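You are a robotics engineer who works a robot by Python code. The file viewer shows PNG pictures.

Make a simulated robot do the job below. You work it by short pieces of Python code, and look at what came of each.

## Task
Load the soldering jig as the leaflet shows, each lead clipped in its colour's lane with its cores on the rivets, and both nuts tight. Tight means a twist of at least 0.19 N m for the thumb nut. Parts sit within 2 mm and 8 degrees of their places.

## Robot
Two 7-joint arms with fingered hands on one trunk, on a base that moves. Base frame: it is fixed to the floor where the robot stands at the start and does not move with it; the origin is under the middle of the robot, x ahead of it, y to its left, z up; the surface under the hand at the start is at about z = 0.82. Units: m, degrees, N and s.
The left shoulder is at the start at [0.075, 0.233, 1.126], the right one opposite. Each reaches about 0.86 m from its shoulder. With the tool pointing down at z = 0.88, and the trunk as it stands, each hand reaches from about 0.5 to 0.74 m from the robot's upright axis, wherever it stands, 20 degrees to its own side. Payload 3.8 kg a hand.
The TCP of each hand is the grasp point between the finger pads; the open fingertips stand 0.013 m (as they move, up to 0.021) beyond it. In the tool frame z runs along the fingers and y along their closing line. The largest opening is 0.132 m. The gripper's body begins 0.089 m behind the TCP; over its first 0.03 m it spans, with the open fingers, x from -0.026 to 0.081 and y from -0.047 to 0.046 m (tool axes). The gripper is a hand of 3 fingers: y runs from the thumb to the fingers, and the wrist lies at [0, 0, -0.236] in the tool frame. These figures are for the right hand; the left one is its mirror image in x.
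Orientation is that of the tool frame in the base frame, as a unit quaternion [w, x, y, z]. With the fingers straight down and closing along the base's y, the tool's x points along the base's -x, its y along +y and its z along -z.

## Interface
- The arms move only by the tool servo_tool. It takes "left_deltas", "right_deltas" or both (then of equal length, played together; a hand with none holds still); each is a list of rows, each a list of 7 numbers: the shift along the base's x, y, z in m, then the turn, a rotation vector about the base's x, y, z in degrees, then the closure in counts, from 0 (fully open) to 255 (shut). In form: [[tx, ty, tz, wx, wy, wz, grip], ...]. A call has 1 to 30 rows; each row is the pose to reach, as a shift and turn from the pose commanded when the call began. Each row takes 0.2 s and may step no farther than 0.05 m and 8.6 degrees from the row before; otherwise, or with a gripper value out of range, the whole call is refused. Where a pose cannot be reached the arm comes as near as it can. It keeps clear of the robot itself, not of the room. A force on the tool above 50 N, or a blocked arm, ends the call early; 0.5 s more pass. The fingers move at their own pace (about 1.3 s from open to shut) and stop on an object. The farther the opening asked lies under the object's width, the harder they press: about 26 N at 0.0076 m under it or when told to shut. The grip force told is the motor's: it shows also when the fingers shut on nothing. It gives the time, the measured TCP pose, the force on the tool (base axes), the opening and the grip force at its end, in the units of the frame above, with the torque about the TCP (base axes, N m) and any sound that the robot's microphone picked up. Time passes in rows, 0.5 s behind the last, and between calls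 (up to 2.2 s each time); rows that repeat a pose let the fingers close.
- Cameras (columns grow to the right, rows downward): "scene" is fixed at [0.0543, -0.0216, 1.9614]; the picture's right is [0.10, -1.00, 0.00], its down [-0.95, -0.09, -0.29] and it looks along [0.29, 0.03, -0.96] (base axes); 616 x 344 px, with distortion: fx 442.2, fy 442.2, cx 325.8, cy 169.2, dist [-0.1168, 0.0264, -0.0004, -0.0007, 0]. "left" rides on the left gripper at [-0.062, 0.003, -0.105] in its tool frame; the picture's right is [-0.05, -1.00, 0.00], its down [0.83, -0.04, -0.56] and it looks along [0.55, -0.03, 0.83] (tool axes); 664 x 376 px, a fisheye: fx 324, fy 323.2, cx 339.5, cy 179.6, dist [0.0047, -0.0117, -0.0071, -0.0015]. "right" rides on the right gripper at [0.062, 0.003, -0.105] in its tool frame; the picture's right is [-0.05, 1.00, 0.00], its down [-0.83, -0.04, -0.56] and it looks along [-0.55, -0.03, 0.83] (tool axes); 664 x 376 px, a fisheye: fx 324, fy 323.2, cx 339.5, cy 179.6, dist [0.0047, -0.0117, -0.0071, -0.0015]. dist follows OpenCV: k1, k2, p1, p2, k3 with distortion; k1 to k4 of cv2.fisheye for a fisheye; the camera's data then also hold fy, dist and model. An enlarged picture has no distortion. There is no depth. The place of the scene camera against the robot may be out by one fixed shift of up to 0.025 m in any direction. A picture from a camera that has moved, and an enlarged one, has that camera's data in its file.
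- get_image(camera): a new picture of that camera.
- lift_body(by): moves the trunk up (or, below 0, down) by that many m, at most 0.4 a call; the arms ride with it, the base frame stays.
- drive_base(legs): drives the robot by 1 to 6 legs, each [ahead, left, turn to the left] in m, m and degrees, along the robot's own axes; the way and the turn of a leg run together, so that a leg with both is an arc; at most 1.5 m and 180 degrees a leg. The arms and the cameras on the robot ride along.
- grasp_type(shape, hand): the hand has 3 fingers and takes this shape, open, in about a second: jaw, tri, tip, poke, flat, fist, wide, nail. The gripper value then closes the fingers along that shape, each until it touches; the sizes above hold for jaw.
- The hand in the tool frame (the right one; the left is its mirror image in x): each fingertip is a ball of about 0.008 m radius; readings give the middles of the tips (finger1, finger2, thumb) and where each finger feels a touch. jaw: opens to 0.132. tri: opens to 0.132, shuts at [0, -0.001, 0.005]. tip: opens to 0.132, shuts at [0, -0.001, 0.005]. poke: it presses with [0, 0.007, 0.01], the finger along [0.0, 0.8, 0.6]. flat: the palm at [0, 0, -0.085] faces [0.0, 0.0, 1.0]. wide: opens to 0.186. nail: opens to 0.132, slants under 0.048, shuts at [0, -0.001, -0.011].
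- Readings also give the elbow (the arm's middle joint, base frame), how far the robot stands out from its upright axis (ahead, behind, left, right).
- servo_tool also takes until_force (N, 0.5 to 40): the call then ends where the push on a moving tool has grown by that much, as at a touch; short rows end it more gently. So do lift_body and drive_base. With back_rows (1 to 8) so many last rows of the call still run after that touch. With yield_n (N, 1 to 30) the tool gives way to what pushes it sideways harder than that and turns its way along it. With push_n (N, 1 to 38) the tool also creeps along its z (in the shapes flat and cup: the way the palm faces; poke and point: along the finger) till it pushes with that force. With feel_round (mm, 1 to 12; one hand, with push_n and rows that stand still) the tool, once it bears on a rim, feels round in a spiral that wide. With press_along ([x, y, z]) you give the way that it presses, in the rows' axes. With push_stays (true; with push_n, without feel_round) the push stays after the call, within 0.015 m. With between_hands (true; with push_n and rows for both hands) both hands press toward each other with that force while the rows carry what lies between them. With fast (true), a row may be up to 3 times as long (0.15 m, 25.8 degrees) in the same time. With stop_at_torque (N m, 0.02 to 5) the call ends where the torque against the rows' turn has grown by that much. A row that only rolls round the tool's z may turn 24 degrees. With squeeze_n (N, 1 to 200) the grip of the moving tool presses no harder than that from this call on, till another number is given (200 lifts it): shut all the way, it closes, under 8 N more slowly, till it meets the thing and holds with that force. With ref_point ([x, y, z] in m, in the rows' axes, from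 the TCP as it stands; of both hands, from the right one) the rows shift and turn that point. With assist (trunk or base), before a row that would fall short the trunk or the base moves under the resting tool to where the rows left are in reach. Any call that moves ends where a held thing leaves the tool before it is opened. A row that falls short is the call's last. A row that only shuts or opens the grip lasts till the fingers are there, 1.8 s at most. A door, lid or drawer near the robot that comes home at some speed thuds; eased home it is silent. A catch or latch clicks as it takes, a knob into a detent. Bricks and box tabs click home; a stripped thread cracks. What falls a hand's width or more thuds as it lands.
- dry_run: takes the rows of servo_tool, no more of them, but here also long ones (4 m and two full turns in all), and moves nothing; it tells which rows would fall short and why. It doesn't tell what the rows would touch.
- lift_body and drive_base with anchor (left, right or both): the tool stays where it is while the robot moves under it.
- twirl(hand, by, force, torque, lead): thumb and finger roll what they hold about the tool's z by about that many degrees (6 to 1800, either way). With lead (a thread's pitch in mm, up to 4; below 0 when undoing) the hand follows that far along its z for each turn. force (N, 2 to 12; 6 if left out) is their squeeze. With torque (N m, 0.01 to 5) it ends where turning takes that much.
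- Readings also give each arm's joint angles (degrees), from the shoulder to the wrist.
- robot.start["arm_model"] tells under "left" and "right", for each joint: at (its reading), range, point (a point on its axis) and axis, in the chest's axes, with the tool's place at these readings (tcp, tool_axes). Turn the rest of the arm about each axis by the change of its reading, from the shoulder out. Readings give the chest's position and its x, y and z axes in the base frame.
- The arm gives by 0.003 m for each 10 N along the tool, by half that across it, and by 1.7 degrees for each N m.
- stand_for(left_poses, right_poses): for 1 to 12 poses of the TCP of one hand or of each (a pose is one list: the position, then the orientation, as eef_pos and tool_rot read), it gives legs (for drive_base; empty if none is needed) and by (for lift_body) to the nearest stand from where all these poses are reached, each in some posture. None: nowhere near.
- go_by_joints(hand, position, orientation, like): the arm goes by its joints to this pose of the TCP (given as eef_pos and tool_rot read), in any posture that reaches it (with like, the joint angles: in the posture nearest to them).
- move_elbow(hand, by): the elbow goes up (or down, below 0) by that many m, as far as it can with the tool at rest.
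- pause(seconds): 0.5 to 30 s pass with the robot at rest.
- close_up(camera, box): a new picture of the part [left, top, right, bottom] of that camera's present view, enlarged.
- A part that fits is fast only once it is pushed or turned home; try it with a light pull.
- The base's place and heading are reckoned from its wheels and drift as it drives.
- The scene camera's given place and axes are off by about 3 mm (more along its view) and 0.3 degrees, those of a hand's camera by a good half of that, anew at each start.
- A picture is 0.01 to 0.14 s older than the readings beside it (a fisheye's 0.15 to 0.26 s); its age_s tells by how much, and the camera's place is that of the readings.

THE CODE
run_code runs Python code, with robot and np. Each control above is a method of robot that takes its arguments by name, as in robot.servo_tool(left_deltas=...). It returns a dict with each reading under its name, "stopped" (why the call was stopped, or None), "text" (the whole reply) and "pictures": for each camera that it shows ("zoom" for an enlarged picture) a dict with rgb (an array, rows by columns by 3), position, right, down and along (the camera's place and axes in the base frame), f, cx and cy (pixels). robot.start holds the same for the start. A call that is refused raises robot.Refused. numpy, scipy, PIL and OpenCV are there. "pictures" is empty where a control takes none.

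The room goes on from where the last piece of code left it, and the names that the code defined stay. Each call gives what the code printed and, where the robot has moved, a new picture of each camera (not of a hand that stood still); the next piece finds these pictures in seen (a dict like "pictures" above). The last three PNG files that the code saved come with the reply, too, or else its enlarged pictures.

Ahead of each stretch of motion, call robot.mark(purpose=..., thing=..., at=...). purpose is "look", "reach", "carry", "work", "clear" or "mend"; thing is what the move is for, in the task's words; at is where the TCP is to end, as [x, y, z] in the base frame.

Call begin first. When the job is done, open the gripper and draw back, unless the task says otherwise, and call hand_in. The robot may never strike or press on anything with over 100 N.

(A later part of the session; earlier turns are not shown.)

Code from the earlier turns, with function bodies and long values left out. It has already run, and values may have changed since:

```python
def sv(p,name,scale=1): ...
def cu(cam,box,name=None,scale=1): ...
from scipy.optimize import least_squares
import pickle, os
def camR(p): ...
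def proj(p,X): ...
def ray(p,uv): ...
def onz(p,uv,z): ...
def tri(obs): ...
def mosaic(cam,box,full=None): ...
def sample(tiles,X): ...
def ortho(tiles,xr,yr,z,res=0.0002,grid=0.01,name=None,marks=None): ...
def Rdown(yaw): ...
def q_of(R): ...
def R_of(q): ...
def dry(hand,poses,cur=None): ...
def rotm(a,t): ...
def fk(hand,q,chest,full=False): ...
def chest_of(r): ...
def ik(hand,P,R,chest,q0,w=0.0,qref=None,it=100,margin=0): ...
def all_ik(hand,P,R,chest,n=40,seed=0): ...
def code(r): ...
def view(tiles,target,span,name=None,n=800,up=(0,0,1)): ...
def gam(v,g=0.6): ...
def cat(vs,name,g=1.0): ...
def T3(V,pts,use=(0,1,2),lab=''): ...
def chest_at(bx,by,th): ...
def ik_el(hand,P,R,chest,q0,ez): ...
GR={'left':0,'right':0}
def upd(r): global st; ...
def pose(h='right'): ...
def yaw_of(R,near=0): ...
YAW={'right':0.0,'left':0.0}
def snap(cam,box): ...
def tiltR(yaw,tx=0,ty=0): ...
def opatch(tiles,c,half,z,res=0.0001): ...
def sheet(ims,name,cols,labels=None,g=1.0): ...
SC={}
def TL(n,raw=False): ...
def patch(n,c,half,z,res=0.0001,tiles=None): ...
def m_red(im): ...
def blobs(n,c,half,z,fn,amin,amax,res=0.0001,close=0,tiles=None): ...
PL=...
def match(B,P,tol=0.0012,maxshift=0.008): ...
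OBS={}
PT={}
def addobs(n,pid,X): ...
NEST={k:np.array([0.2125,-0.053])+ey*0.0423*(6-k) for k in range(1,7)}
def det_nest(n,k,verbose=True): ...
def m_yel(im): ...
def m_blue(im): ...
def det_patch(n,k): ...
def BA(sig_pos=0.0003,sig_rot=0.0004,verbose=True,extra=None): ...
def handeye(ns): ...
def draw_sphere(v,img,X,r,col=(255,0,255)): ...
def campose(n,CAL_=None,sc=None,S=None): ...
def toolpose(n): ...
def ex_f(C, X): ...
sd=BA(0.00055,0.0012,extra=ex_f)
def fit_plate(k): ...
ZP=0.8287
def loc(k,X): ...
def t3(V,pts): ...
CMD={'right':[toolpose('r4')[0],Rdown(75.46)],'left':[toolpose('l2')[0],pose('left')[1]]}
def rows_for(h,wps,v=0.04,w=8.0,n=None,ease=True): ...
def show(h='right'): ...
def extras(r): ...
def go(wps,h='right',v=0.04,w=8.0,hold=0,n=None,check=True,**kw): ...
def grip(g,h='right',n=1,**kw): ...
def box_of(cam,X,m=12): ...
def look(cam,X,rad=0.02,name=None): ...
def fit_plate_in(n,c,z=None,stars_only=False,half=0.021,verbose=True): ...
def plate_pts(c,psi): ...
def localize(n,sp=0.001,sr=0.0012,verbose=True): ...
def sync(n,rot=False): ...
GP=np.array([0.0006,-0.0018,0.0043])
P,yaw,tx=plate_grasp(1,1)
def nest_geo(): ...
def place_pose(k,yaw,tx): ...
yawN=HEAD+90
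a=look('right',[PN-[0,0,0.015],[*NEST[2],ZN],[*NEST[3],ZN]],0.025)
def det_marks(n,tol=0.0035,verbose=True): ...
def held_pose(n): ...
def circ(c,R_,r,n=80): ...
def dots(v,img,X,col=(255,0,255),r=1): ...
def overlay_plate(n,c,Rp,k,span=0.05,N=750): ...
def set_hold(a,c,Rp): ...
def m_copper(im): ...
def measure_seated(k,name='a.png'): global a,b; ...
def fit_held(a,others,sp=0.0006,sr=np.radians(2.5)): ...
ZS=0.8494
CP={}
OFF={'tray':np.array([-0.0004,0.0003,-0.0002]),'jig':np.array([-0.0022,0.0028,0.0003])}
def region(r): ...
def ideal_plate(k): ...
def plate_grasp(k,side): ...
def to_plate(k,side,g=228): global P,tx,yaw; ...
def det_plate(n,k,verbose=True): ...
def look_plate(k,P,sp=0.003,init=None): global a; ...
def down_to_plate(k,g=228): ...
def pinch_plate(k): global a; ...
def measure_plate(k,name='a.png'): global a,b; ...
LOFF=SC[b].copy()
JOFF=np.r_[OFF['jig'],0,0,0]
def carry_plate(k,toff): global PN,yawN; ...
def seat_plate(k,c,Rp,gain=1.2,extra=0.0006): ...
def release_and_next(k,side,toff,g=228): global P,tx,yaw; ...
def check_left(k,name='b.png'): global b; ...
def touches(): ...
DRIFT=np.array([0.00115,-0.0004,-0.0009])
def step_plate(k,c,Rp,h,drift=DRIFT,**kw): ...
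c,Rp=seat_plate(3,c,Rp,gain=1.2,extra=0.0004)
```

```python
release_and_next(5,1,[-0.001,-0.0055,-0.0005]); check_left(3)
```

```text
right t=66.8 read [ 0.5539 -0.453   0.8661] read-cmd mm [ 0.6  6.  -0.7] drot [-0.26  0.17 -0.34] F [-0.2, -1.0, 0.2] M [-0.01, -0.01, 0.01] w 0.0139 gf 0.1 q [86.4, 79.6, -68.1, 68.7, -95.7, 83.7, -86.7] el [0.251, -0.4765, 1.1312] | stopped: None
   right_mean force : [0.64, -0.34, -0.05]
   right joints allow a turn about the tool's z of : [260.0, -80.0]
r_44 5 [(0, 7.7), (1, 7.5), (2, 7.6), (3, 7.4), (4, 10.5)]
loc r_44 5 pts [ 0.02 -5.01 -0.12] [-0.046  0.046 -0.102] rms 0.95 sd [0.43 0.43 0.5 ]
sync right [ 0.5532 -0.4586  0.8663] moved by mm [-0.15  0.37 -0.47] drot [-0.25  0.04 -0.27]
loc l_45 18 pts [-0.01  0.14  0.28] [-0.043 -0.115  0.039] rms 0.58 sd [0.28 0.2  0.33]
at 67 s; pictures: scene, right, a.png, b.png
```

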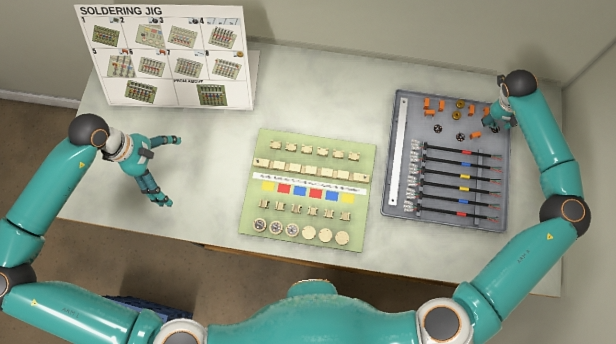

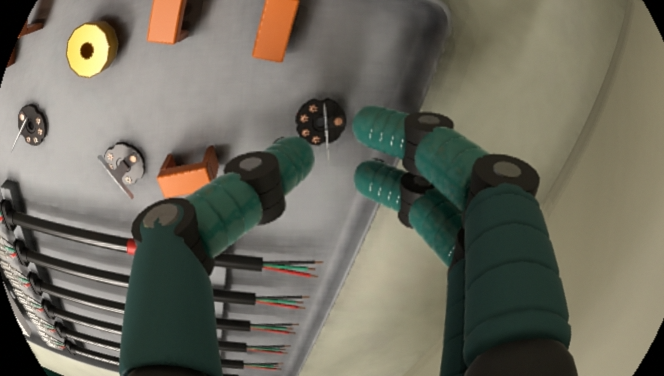

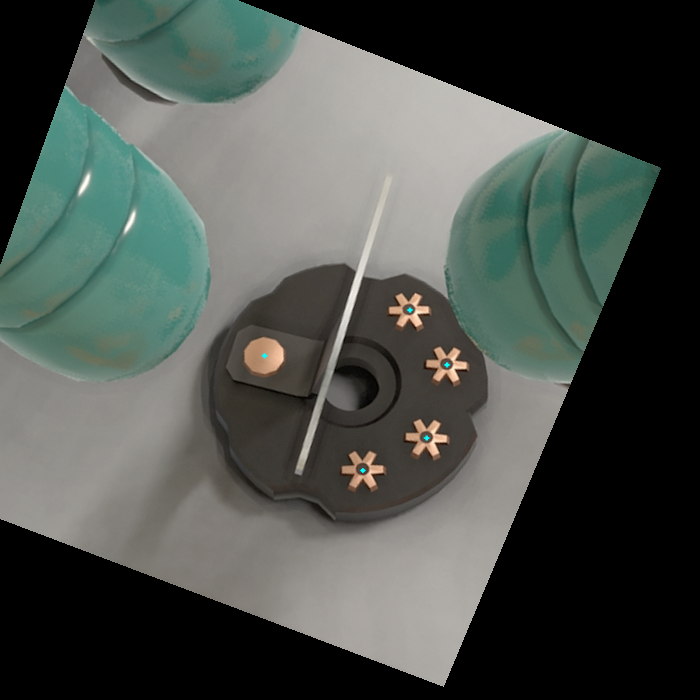

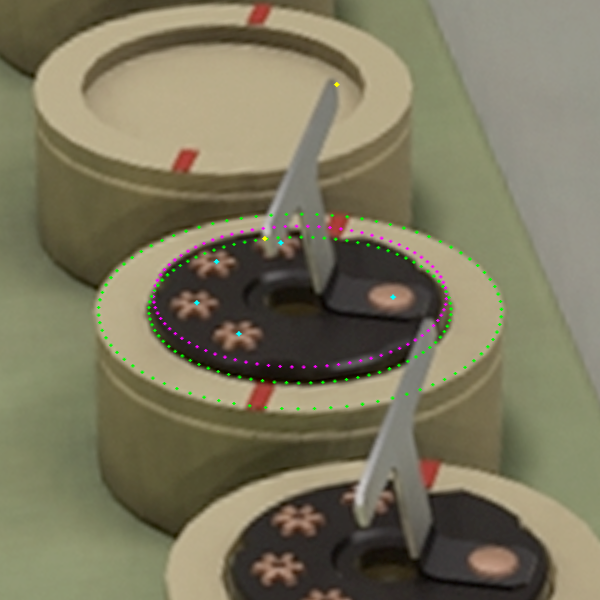

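```python
def pick_and_carry(k,nest,toff):
    global c,Rp
    na=a; d=down_to_plate(k)
    if a==na or np.linalg.norm(d)>0.0025 or not any(o[0]==a and o[1].startswith('P%d'%k) for o in OBS): print('check!'); return
    os.replace('a.png','c.png')
    pinch_plate(k)
    if touches()==3: c,Rp=carry_plate(nest,toff)
pick_and_carry(5,4,[0,-0.005,-0.0002])
```

```text
right t=68.3 read [ 0.5536 -0.4532  0.8447] read-cmd mm [ 0.3  5.8 -0.1] drot [-0.26  0.17 -0.34] F [0.5, 0.6, -0.8] M [-0.01, 0.0, 0.01] w 0.0139 gf 0.0 q [84.6, 78.3, -68.5, 67.7, -96.2, 81.5, -86.6] el [0.2526, -0.4721, 1.1209] | stopped: None
   right_mean force : [0.08, 0.05, 0.22]
   right joints allow a turn about the tool's z of : [260.0, -80.0]
r_46 5 [(0, 8.0), (3, 7.5), (4, 11.1)]
loc r_46 3 pts [ 0.53 -5.18 -0.87] [-0.058 -0.008 -0.073] rms 0.42 sd [0.35 0.38 0.46]
sync right [ 0.5548 -0.4591  0.8449] moved by mm [ 1.44 -0.1   0.14] drot [-0.3   0.09 -0.26]
rest mm (tool axes) [-1.35 -0.51  0.04]
right t=69.9 read [ 0.5528 -0.4536  0.8448] read-cmd mm [-0.5  5.4  0. ] drot [-0.28  0.28 -0.22] F [0.0, -0.4, -0.1] M [0.01, -0.07, 0.05] w 0.0006 gf 6.8 q [84.5, 78.5, -68.4, 68.1, -96.1, 81.4, -86.4] el [0.2528, -0.4772, 1.1202] | stopped: None
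   right_mean force : [-0.18, 0.02, -0.12]
   right_touch : [[0.0112, 0.0007, 0.0054], [-0.0109, 0.0007, 0.0055], [0.0004, -0.0023, 0.0035]]
   right joints allow a turn about the tool's z of : [260.0, -80.0]
held obs [('r_47', 3, 8.1)] res 0.2 shift mm [-0.36  0.78 -0.03] rot [-0.    0.    0.03]
  centre [ 0.5532 -0.4569  0.8287] normal [0. 0. 1.] heading 106.19
HOLD [ 0.0004 -0.0051  0.0154]
right t=74.4 read [0.2178 0.0277 0.8739] read-cmd mm [ 0.9 -2.5  1.4] drot [-0.11  0.21 -0.64] F [-0.1, 0.8, 0.6] M [-0.02, 0.01, -0.02] w 0.0006 gf 7.4 q [103.1, 42.2, -73.8, 123.0, -85.1, 81.0, 136.1] el [0.3449, -0.2799, 1.1102] | stopped: None
   right_mean force : [-0.14, -0.14, -0.35]
   right_touch : [[0.0102, 0.0015, 0.0049], [-0.0109, 0.001, 0.0042], [-0.0003, -0.0023, 0.0046]]
   right joints allow a turn about the tool's z of : [40.0, -300.0]
r_48 [(4, 1, 6.8), (5, 0, 6.6), (5, 1, 6.4)]
loc r_48 3 pts [-2.09  2.43  0.1 ] [-0.003 -0.003  0.007] rms 0.77 sd [0.16 0.16 0.19]
loc l_49 12 pts [ 0.44 -0.44  0.22] [-0.022  0.013  0.009] rms 0.53 sd [0.36 0.24 0.38]
sync right [0.2151 0.0302 0.8736] moved by mm [-1.83  0.    1.14] drot [-0.09  0.15 -0.62]
held obs [('r_48', 3, 7.8), ('l_49', 0, 14.6), ('l_49', 1, 12.2)] res 0.29 shift mm [0.23 0.29 0.29] rot [-0.1  -0.14 -0.09]
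  centre [0.217  0.0292 0.8578] normal [-0.006  0.002  1.   ] heading -24.78
to nest mm [ 1.6158 -0.3134 -8.4305]
at 74 s; pictures: scene, right, c.png, a.png
```

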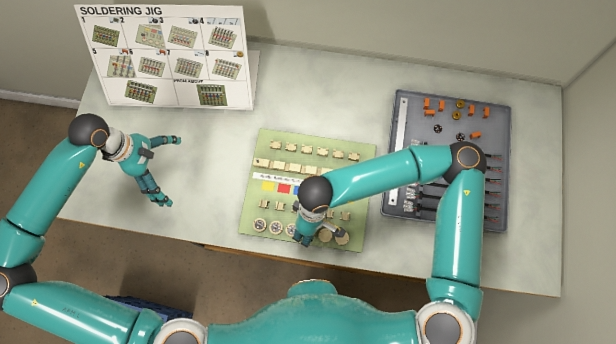

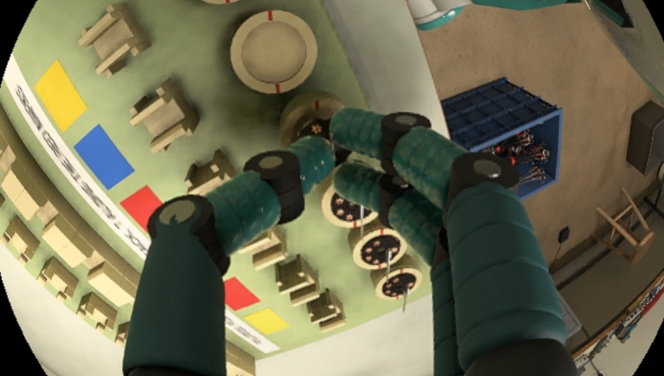

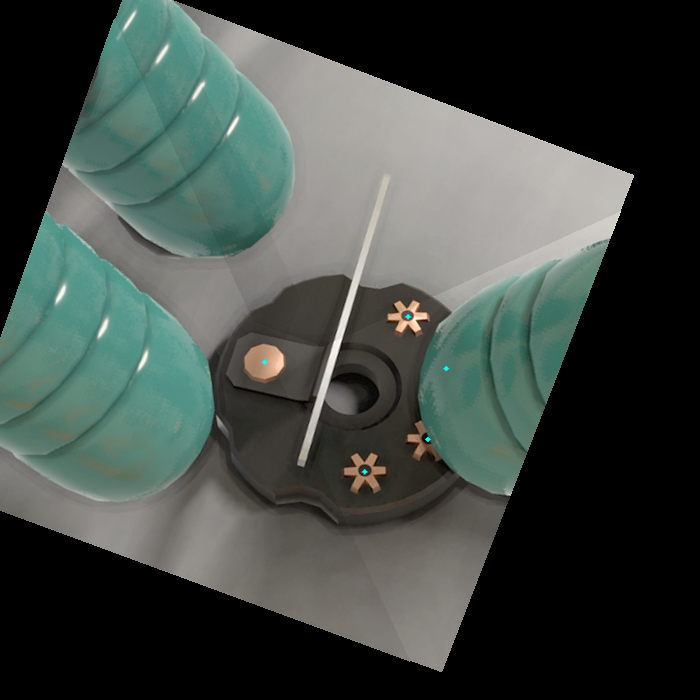

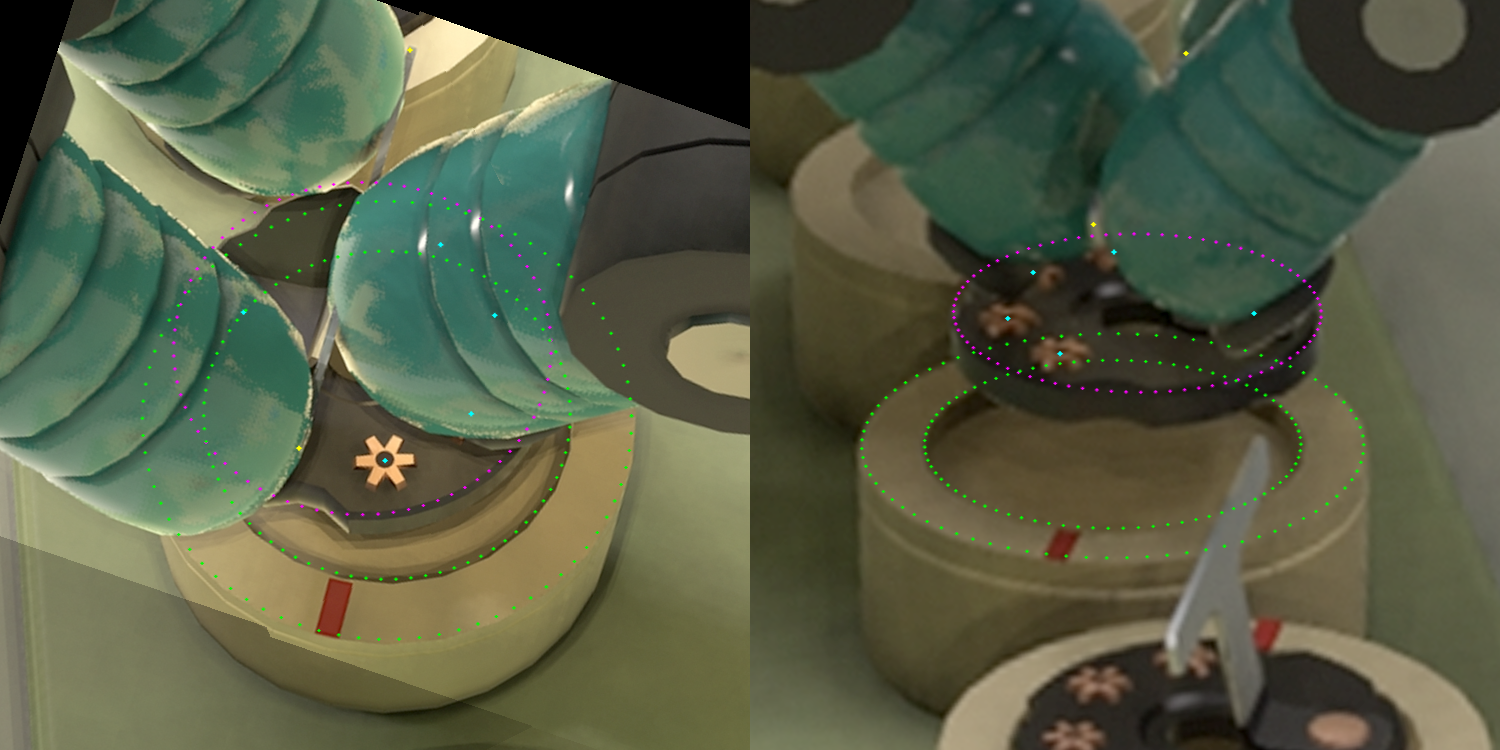

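```python
def finish_plate(k,maxit=3):
    global c,Rp
    for it in range(maxit):
        d=np.r_[NEST[k],ZS]-c; e=np.linalg.norm(d[:2])
        if e<0.00055 and -d[2]<0.0036: break
        dr=np.r_[d[:2]/e*min(0.0006,0.4*e) if -d[2]>0.004 else d[:2]*0,-0.0005 if -d[2]>0.004 else 0]
        c,Rp=step_plate(k,c,Rp,0.0025,drift=dr,v=0.004)
    d=np.r_[NEST[k],ZS]-c
    if np.linalg.norm(d[:2])<0.00095: c,Rp=seat_plate(k,c,Rp,gain=1.1,extra=0.0004)
def finish_plate(k):
    global c,Rp
    for it in range(3):
        d=np.r_[NEST[k],ZS]-c; e=np.linalg.norm(d[:2])
        if e<0.00095 and -d[2]<0.0036: break
        high=-d[2]>0.004
        dr=np.r_[d[:2]/e*min(0.0006,0.4*e),-0.0005] if high else np.zeros(3)
        c,Rp=step_plate(k,c,Rp,0.0025,drift=dr,v=0.004)
    d=np.r_[NEST[k],ZS]-c
    if np.linalg.norm(d[:2])<0.00095: c,Rp=seat_plate(k,c,Rp,gain=1.1,extra=0.0004)
finish_plate(4)
```

```text
right t=75.5 read [0.2202 0.0283 0.8677] read-cmd mm [ 4.1 -1.7 -0.5] drot [-0.11  0.21 -0.64] F [0.0, -0.5, 0.2] M [0.0, -0.03, 0.0] w 0.0006 gf 6.9 q [102.6, 42.1, -74.2, 122.6, -85.8, 80.8, 135.6] el [0.3437, -0.2816, 1.1073] | stopped: None
   right_mean force : [0.05, 0.03, 0.31]
   right_touch : [[0.0109, 0.0004, 0.0054], [-0.011, 0.0005, 0.0055], [-0.0003, -0.0028, 0.005]]
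   right joints allow a turn about the tool's z of : [40.0, -300.0]
r_50 [(4, 1, 6.6), (5, 0, 6.4), (5, 1, 6.2)]
loc r_50 3 pts [-2.96  2.72  1.06] [-0.003 -0.002  0.005] rms 0.76 sd [0.15 0.15 0.17]
loc l_51 12 pts [0.37 0.1  0.19] [-0.054 -0.068  0.04 ] rms 0.54 sd [0.33 0.23 0.37]
sync right [0.2173 0.0302 0.8683] moved by mm [1.16 0.2  0.15] drot [-0.09  0.14 -0.63]
held obs [('r_50', 3, 7.8), ('l_51', 0, 14.8), ('l_51', 1, 12.7)] res 0.11 shift mm [ 0.04 -0.06  0.1 ] rot [ 0.34 -0.12 -0.25]
  centre [0.2192 0.0292 0.8526] normal [-0.008 -0.004  1.   ] heading -25.02
to nest mm [-0.6133 -0.2584 -3.2427]
right t=77.6 read [0.2187 0.0273 0.8647] read-cmd mm [ 2.1 -2.6  0. ] drot [-0.11  0.21 -0.64] F [0.3, 0.6, 0.8] M [0.01, 0.01, 0.02] w 0.0007 gf 6.7 q [102.2, 42.0, -74.5, 122.8, -86.4, 80.6, 135.6] el [0.3419, -0.2785, 1.1044] | stopped: stopped in row 8 (right hand): the force on the tool changed by as much as was asked; the commanded pose now lies on the row's line, as far along as the tool got
   right_mean force : [-0.16, 0.43, 1.41]
   right_touch : [[0.0113, 0.0013, 0.0046], [-0.0111, 0.0006, 0.0038], [-0.0004, -0.0016, 0.004]]
   right joints allow a turn about the tool's z of : [40.0, -300.0]
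   stopped in row 8 (right hand) : the force on the tool changed by as much as was asked; the commanded pose now lies on the row's line, as far along as the tool got
r_52 [(4, 1, 6.8), (5, 0, 6.6), (5, 1, 6.4)]
loc r_52 3 pts [-1.89  2.21 -0.16] [-0.003 -0.003 -0.004] rms 0.66 sd [0.15 0.14 0.16]
loc l_53 14 pts [0.39 0.23 0.14] [-0.061 -0.055  0.045] rms 0.65 sd [0.31 0.22 0.35]
sync right [0.2166 0.0294 0.8645] moved by mm [-0.04 -0.46 -0.2 ] drot [-0.05  0.17 -0.65]
held obs [('r_52', 3, 7.7), ('l_53', 0, 15.2), ('l_53', 1, 12.4)] res 0.17 shift mm [0.08 0.16 0.46] rot [ 0.18 -0.57  0.2 ]
  centre [0.2186 0.0286 0.8493] normal [-0.019 -0.007  1.   ] heading -24.80
to nest mm [0.0198 0.3307 0.1407]
at 78 s; pictures: scene, right, a.png
```

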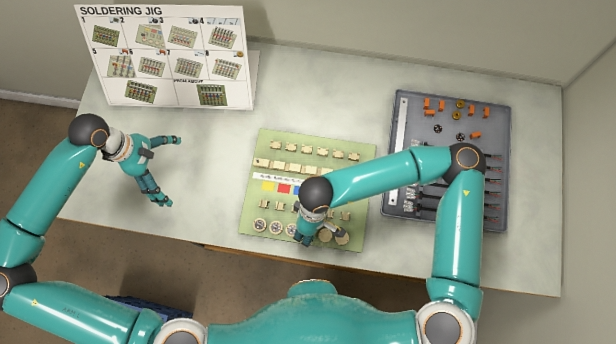

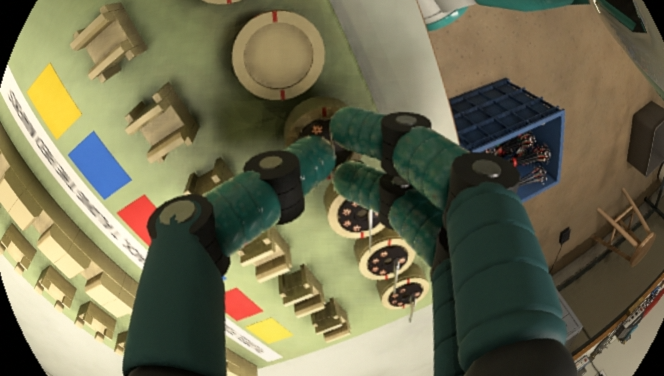

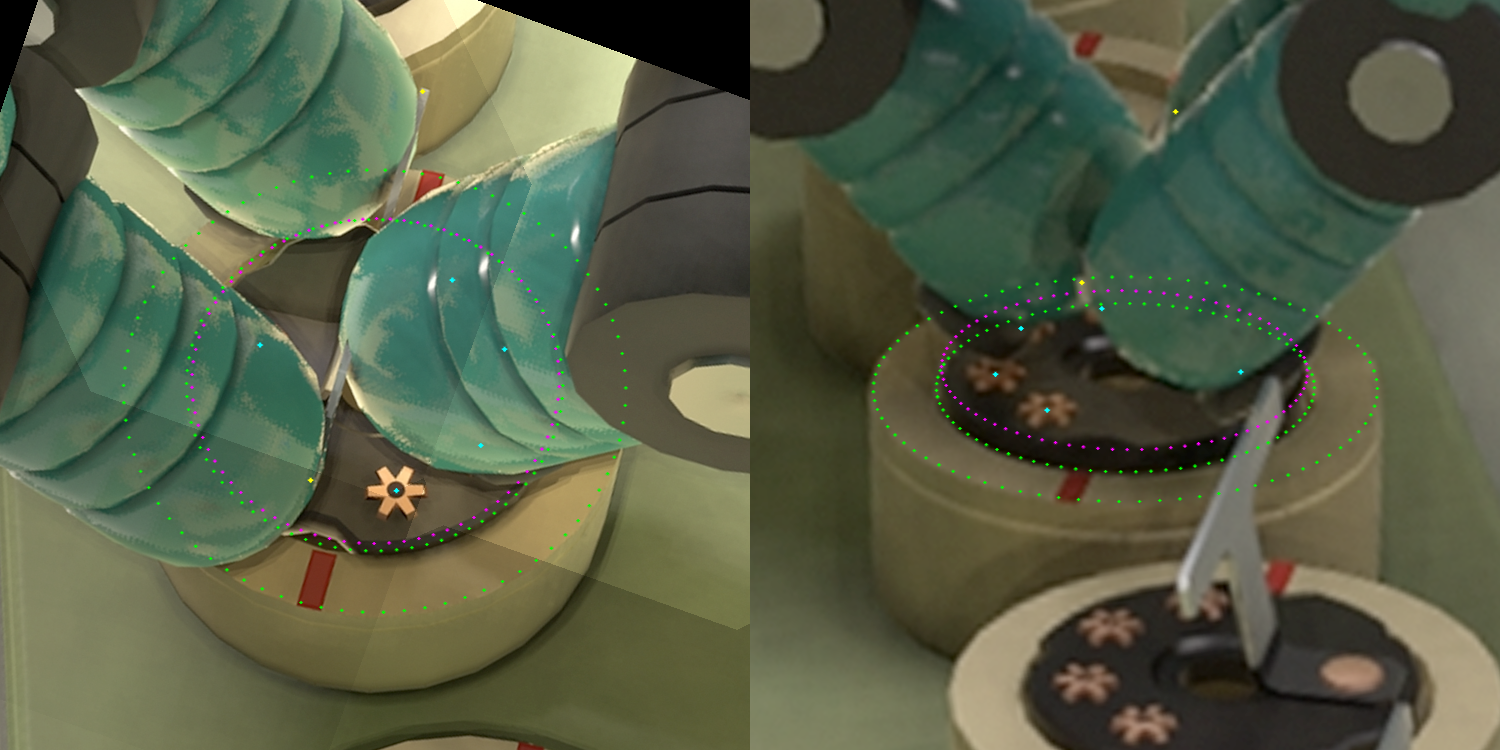

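```python
c1=[0.477,-0.40,0.84]
VA=[view(TL(n),c1,0.16,n=800) for n in ['r0','s0','l0']]
sheet([v['rgb'] for v in VA],'a.png',2,g=0.7)
c1=[0.483,-0.245,0.84]
VB=[view(TL(n),c1,0.08,n=600) for n in ['r0','s0','l0','r1','r2','l2b']]
sheet([v['rgb'] for v in VB],'b.png',3,g=0.6)
```

```text
at 78 s; pictures: a.png, b.png
```

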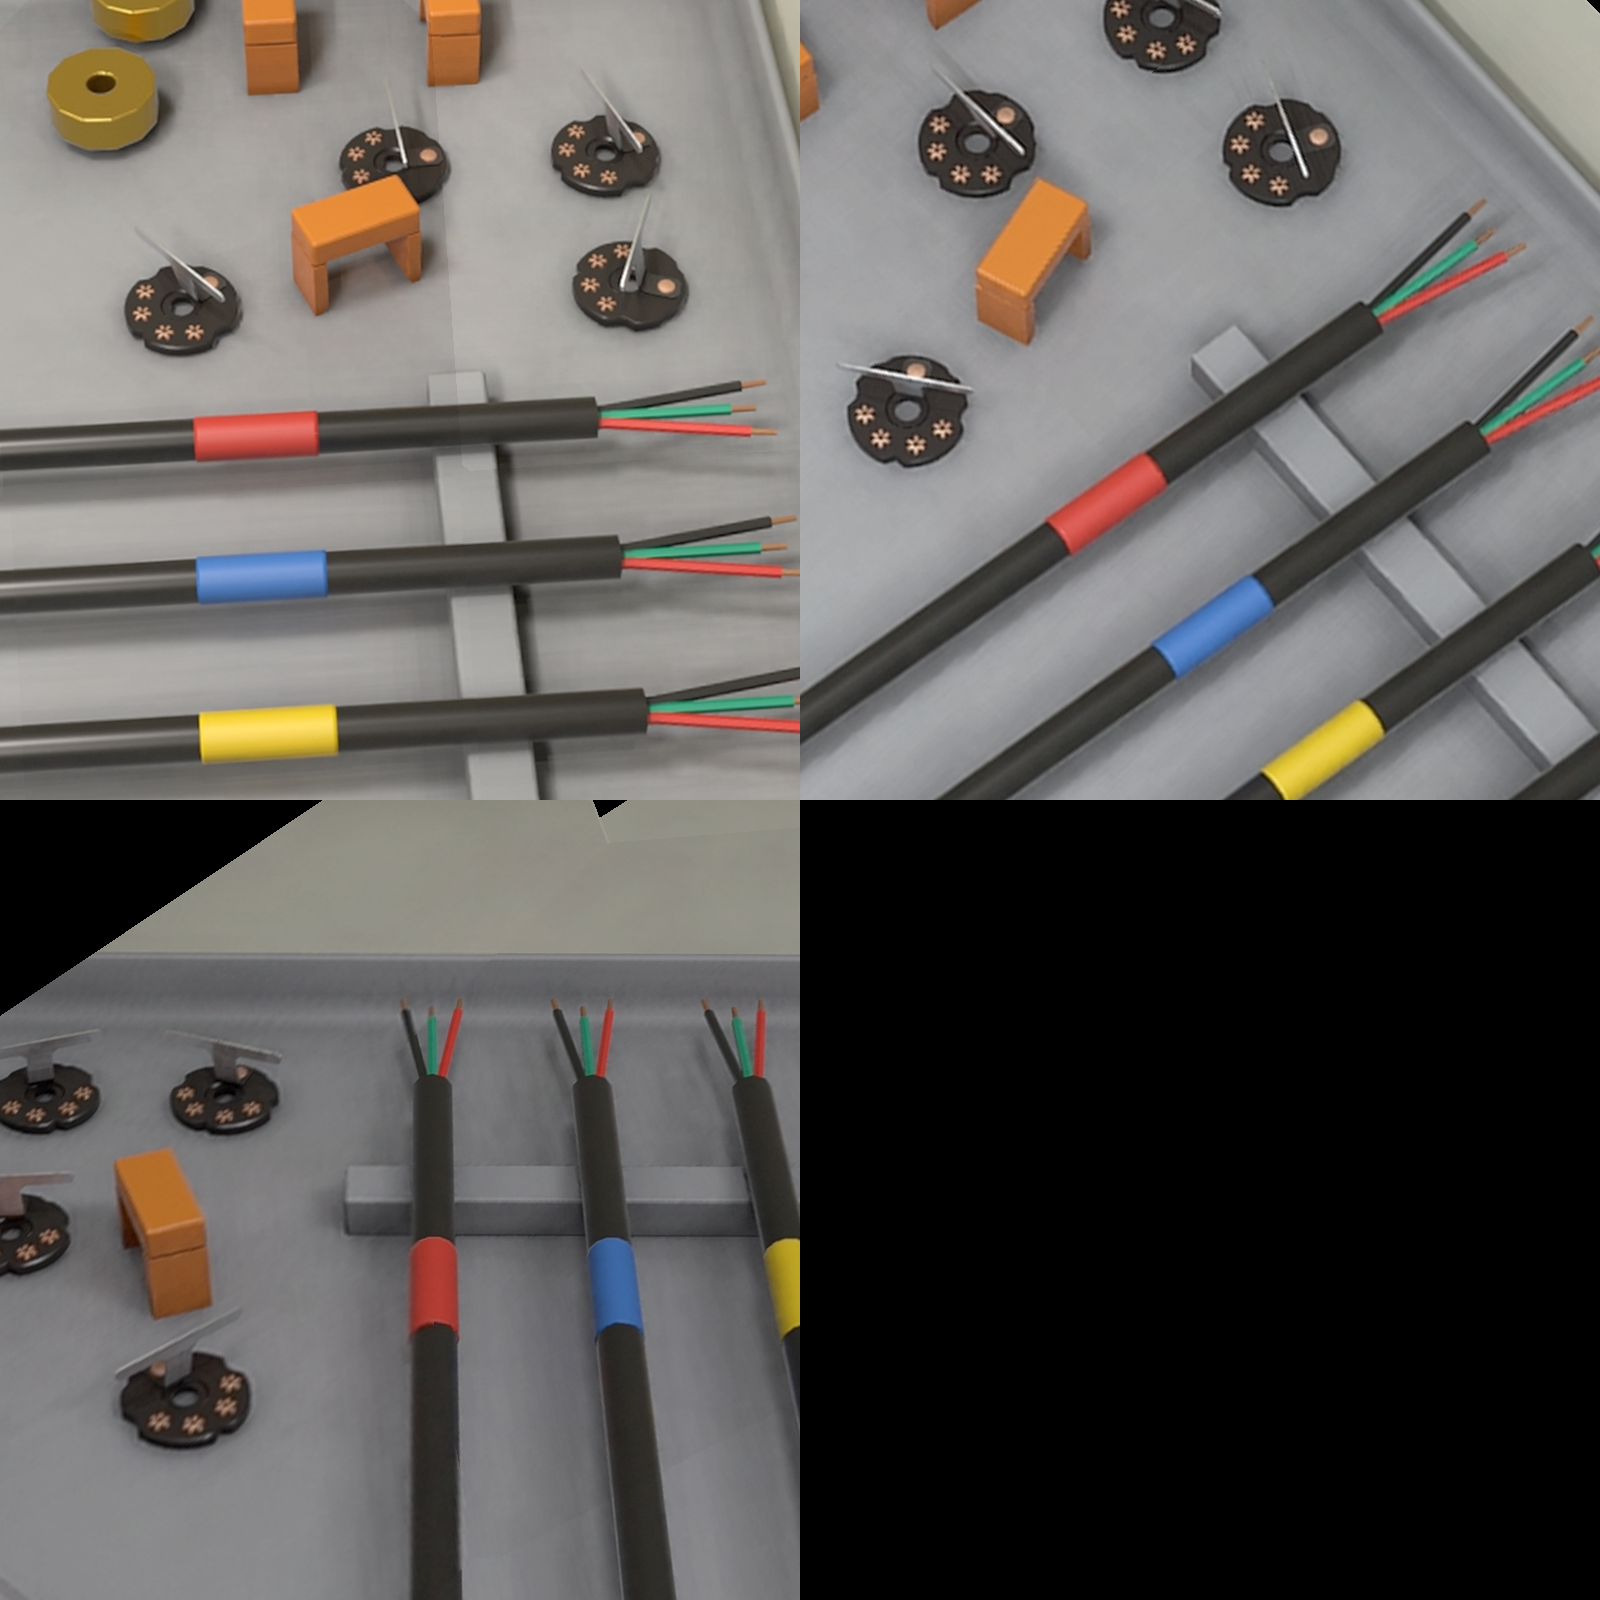

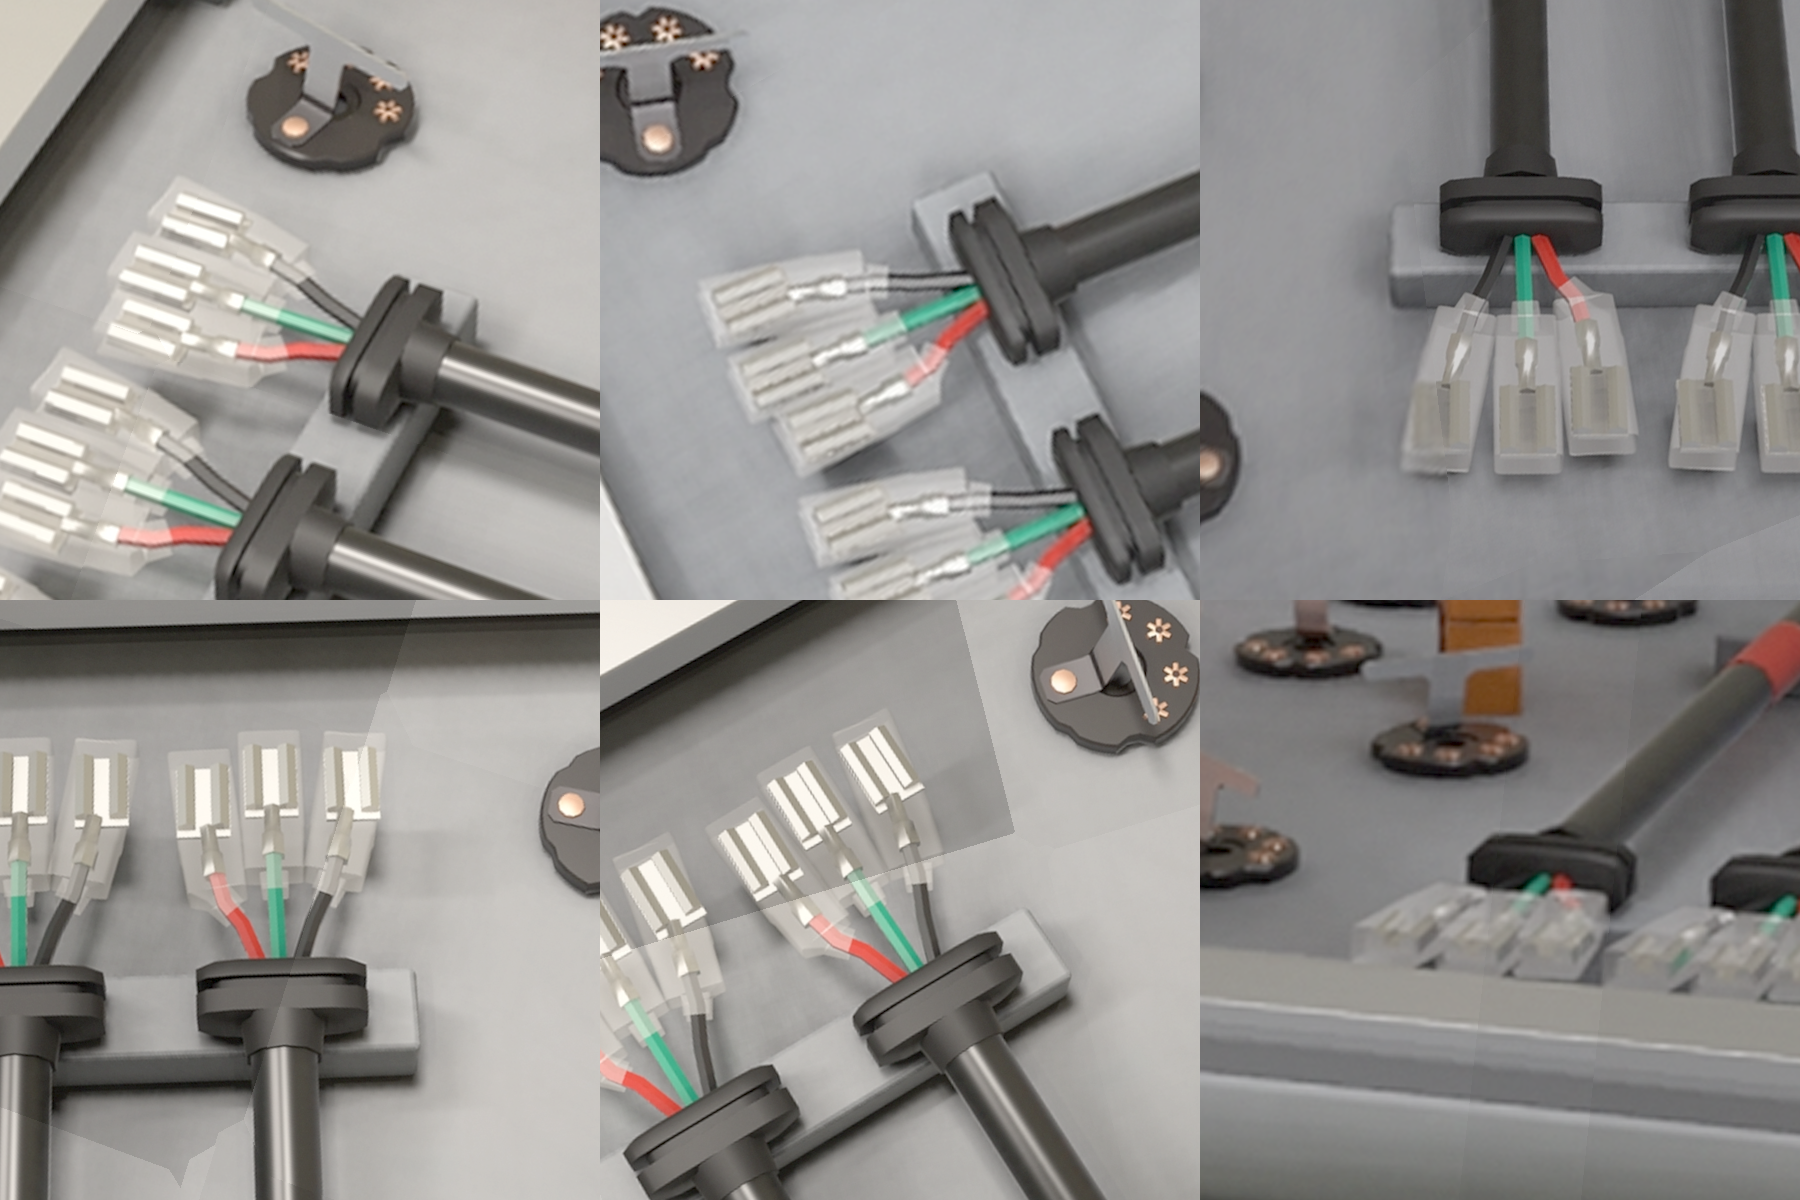

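```python
LP={}
for lab,pts in {'black tip':[(765,383),(685,201),(403,199)],'green tip':[(756,408),(692,231),(431,207)],'red tip':[(777,433),(724,245),(461,199)],
 'jacket end':[(597,417),(573,312),None],'band core side':[(318,433),(356,468),None],'band grommet side':[(195,440),(259,538),None]}.items():
    X,res=t3(VA,pts); LP[lab]=X; print(lab,X,(res*1e3).round(2))
for lab,pts in {'green exit':[(352,336),(378,292),(322,237),(279,360),(315,363),(347,281)],'collar end':[(440,370),(466,250),None,(287,450),(374,447),None]}.items():
    X,res=t3(VB,pts); LP[lab]=X; print(lab,X,(res*1e3).round(2))
d=LP['collar end']-LP['jacket end']; print(np.linalg.norm(d),np.degrees(np.arctan2(d[1],d[0])))
```

```text
black tip [ 0.472  -0.4736  0.8397] [0.34 0.21 0.31]
green tip [ 0.466  -0.4701  0.8396] [0.38 0.39 0.26]
red tip [ 0.459  -0.4727  0.8399] [0.47 0.51 0.25]
jacket end [ 0.4687 -0.4392  0.8385] [0.57 0.57]
band core side [ 0.4714 -0.3832  0.8395] [0.38 0.38]
band grommet side [ 0.4727 -0.3588  0.8396] [0.21 0.21]
green exit [ 0.4791 -0.2541  0.8406] [0.21 0.63 0.37 0.39 0.64 0.63]
collar end [ 0.4789 -0.267   0.8403] [1.02 0.96 0.7  0.33]
0.17241346522482454 86.60837696020148
at 78 s; pictures: none, as the robot has not moved
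```

```python
def plate_grasp(k,side):
    c=PL[k]; a_=np.radians(c[2]); X=np.array([c[0]-0.0002*np.cos(a_),c[1]-0.0002*np.sin(a_),ZP+0.0115])
    yaw=(c[2]+(90 if side>0 else 270))%360; tx=-11 if side>0 else 9.3
    return X-tiltR(yaw,tx).apply(GP),yaw,tx
def release_and_next(k,side,toff,g=228):
    global P,yaw,tx
    p0=CMD['right'][0].copy(); y0=YAW['right']; t0=tx
    robot.mark(purpose='clear',thing='plate',at=list(map(float,p0+[0,0,0.025])))
    upd(robot.servo_tool(right_deltas=[[0,0,0,0,0,0,g]])); GR['right']=g
    OFF['jig']=JOFF[:3].copy(); OFF['tray']=np.array(toff); region('tray'); p0=CMD['right'][0].copy()
    P,yaw,tx=plate_grasp(k,side)
    robot.mark(purpose='reach',thing='plate',at=list(map(float,P)))
    u=(P-p0)[:2]; u=u/np.linalg.norm(u)
    go([(p0+[0,0,0.022],y0,g,t0),(np.r_[p0[:2]+0.045*u,0.92],y0+0.1*(yaw-y0),g,t0),(np.r_[P[:2]-0.04*u,0.912],y0+0.93*(yaw-y0),g,tx),(P+[0,0,0.022],yaw,g,tx)],v=0.044,w=8.2,hold=3)
    return look_plate(k,P,init=np.r_[toff,0,0,0])
release_and_next(3,-1,[0.0,0.0,-0.0002],g=234); check_left(4)
```

```text
right t=82.5 read [ 0.5164 -0.3576  0.8644] read-cmd mm [-2.2 -1.1 -1.8] drot [-0.12 -0.05 -0.66] F [0.3, -0.1, -0.9] M [-0.03, 0.0, -0.02] w 0.0108 gf 0.2 q [89.8, 82.7, -72.4, 89.8, -93.7, 80.8, 91.8] el [0.2434, -0.4802, 1.1442] | stopped: None
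   right_mean force : [0.24, -0.21, 0.31]
   right joints allow a turn about the tool's z of : [80.0, -260.0]
plate 3 not seen
loc l_55 17 pts [0.23 0.09 0.16] [-0.069 -0.017  0.047] rms 0.60 sd [0.29 0.21 0.34]
at 83 s; pictures: scene, right, a.png, b.png
```

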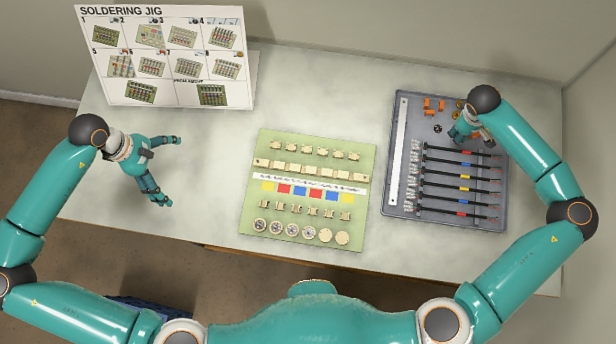

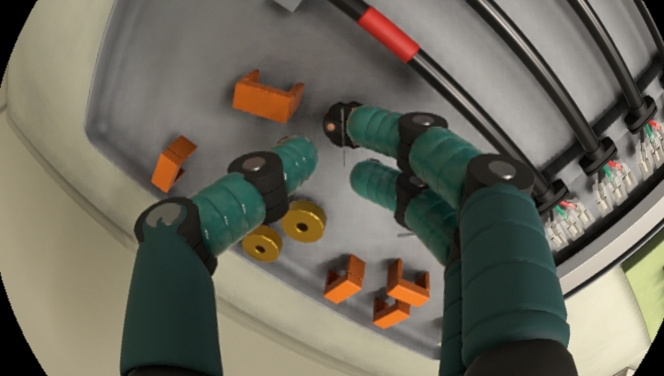

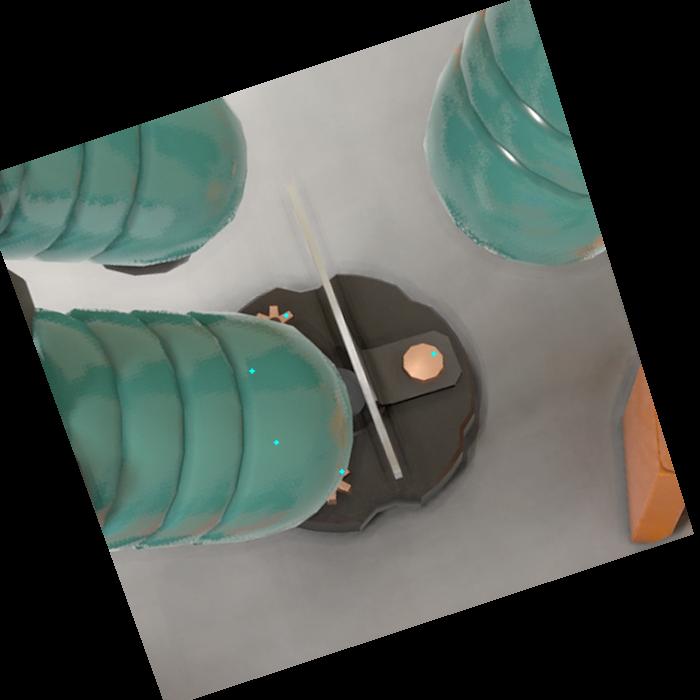

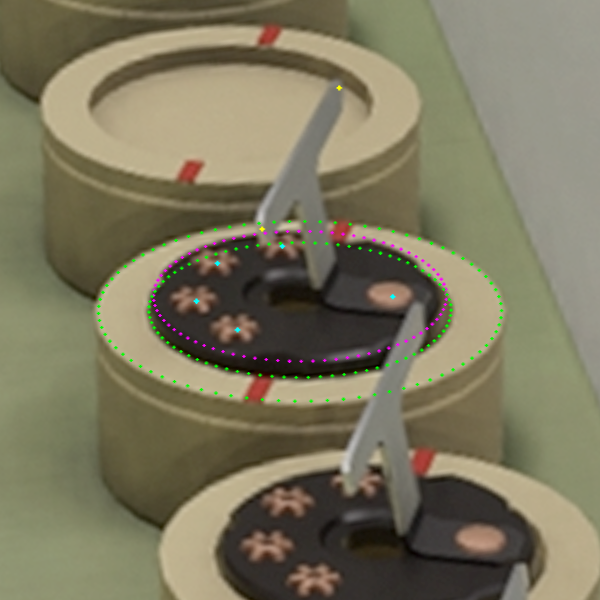

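```python
a=look('right',[[PL[3][0],PL[3][1],ZP],CP['top near-left'],CP['top far-right'],P],0.02)
v=view(TL(a),[0.522,-0.38,0.84],0.085,n=1000); img=gam(v,0.7).copy()
dots(v,img,np.array([CP[k] for k in CP if k.startswith('top')]+[PT['P3_4']]),(0,255,255),2); sv(img,'a.png')
```

```text
at 83 s; pictures: a.png
```

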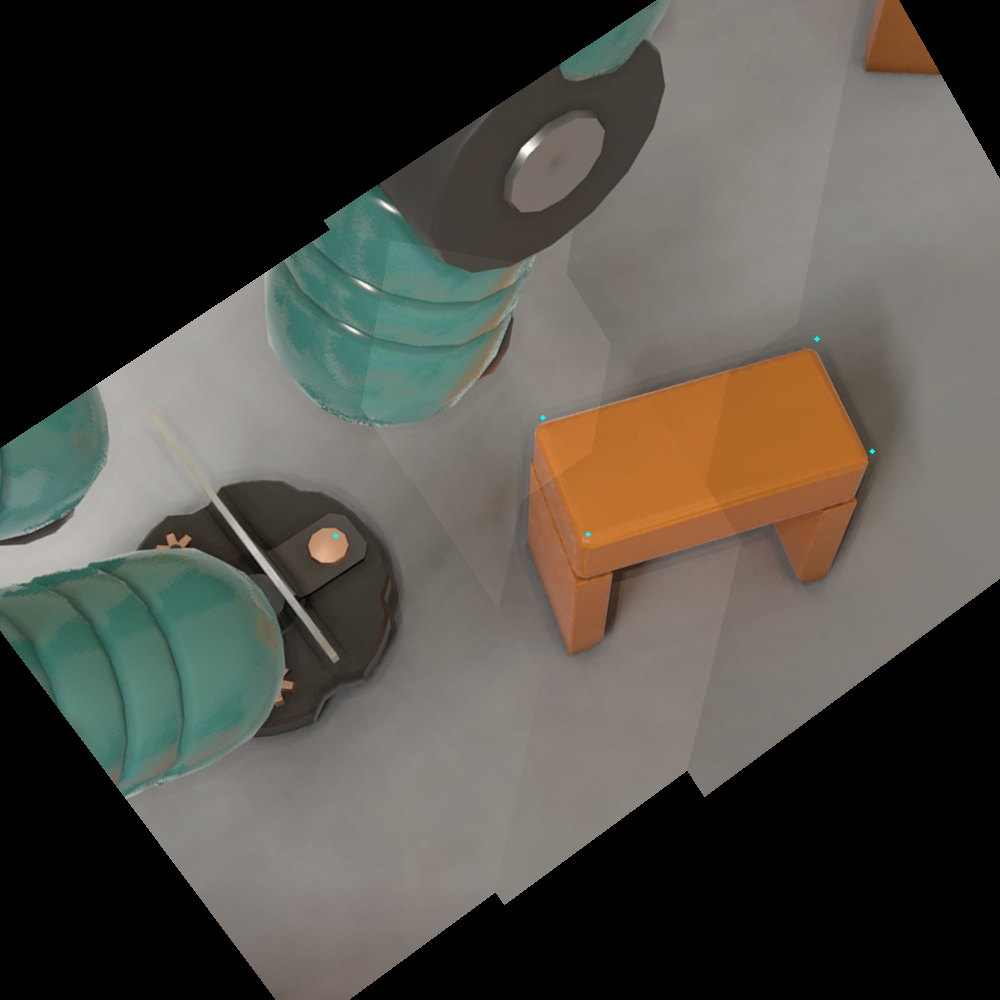

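```python
def addpix(n,v,pid,uv):
    p,Rw=campose(n); OBS[(n,pid)]=Rw.T@ray(v,uv)[0]
for k,pid in [('top near-left','K_nl'),('top far-left','K_fl'),('top far-right','K_fr'),('top near-right','K_nr')]: PT[pid]=CP[k]; sd[pid]=np.zeros(3)
for pid,uv in {'K_nl':(583,543),'K_fl':(537,427),'K_fr':(812,348),'K_nr':(867,461),'P3_4':(329,546)}.items(): addpix(a,v,pid,uv)
localize(a,0.002,0.002); sync(a,rot=True)
def look_plate(k,P,sp=0.002,init=None):
    global a
    a=look('right',[[PL[k][0],PL[k][1],ZP],P],0.02)
    if init is not None: SC[a]=init.copy()
    B,im=blobs(a,PL[k][:2],0.019,ZP,m_copper,6.8,16,close=3); n=0
    for i in range(5):
        X=PT['P%d_%d'%(k,i)]
        if len(B):
            d=np.linalg.norm(B[:,:2]-X[:2],axis=1); j=d.argmin()
            if d[j]<0.0027 and (B[j,2]>9.3 if i==4 else B[j,2]<9.5): addobs(a,'P%d_%d'%(k,i),[B[j,0],B[j,1],ZP]); n+=1; print('  rivet',i,B[j])
    if n>=1:
        s0=SC.get(a,np.zeros(6)).copy(); ob=[(kk[1],vv) for kk,vv in OBS.items() if kk[0]==a]
        X=np.array([PT[p] for p,_ in ob]); V=np.array([vv for _,vv in ob])
        def f(x):
            p,Rw=campose(a,sc=x); d=X-p; d/=np.linalg.norm(d,axis=1,keepdims=True); tp=p-campose(a,sc=np.zeros(6))[0]+tp0
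            return np.r_[((V@Rw.T-d)/0.0005).ravel(),(x[:3]-s0[:3])/0.0008,(tp-CMD['right'][0])/0.0007,x[3:]/0.001]
        SC[a]=np.zeros(6); tp0=toolpose(a)[0]; SC[a]=least_squares(f,s0,x_scale=1e-3).x; print('SC',(SC[a][:3]*1e3).round(2)); sync(a)
    v=view(TL(a),[PL[k][0],PL[k][1],ZP+0.006],0.06,n=700); img=gam(v,0.7).copy(); dots(v,img,np.array([PT['P%d_%d'%(k,i)] for i in range(5)]),(0,255,255),2); sv(img,'a.png'); return n
d=down_to_plate(3,234)
b=look('left',P,0.03); SC[b]=LOFF.copy(); sv(gam(view(TL(b),P,0.07,n=700),0.7),'b.png')
```

```text
loc r_56 5 pts [ 0.72 -0.29 -0.1 ] [-0.054 -0.102 -0.051] rms 1.32 sd [0.24 0.25 0.22]
sync right [ 0.5175 -0.3579  0.864 ] moved by mm [-1.05 -1.37 -2.1 ] drot [-0.01 -0.06 -0.63]
right t=84.0 read [ 0.5201 -0.3564  0.8448] read-cmd mm [1.5 0.1 0.6] drot [-0.27  0.07 -0.06] F [0.1, -0.2, 0.5] M [0.02, 0.03, -0.01] w 0.0108 gf 0.1 q [88.4, 81.2, -72.8, 88.9, -94.8, 79.0, 92.7] el [0.2488, -0.4792, 1.1376] | stopped: None
   right_mean force : [0.08, -0.16, -0.15]
   right joints allow a turn about the tool's z of : [80.0, -260.0]
  rivet 3 [ 0.5247 -0.3522  7.81  ]
  rivet 4 [ 0.5251 -0.3661 11.35  ]
SC [ 0.24  0.57 -0.19]
sync right [ 0.5203 -0.3558  0.845 ] moved by mm [1.69 0.65 0.81] drot [-0.22  0.01 -0.09]
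rest mm (tool axes) [1.74 0.61 0.72]
at 84 s; pictures: scene, right, a.png, b.png
```

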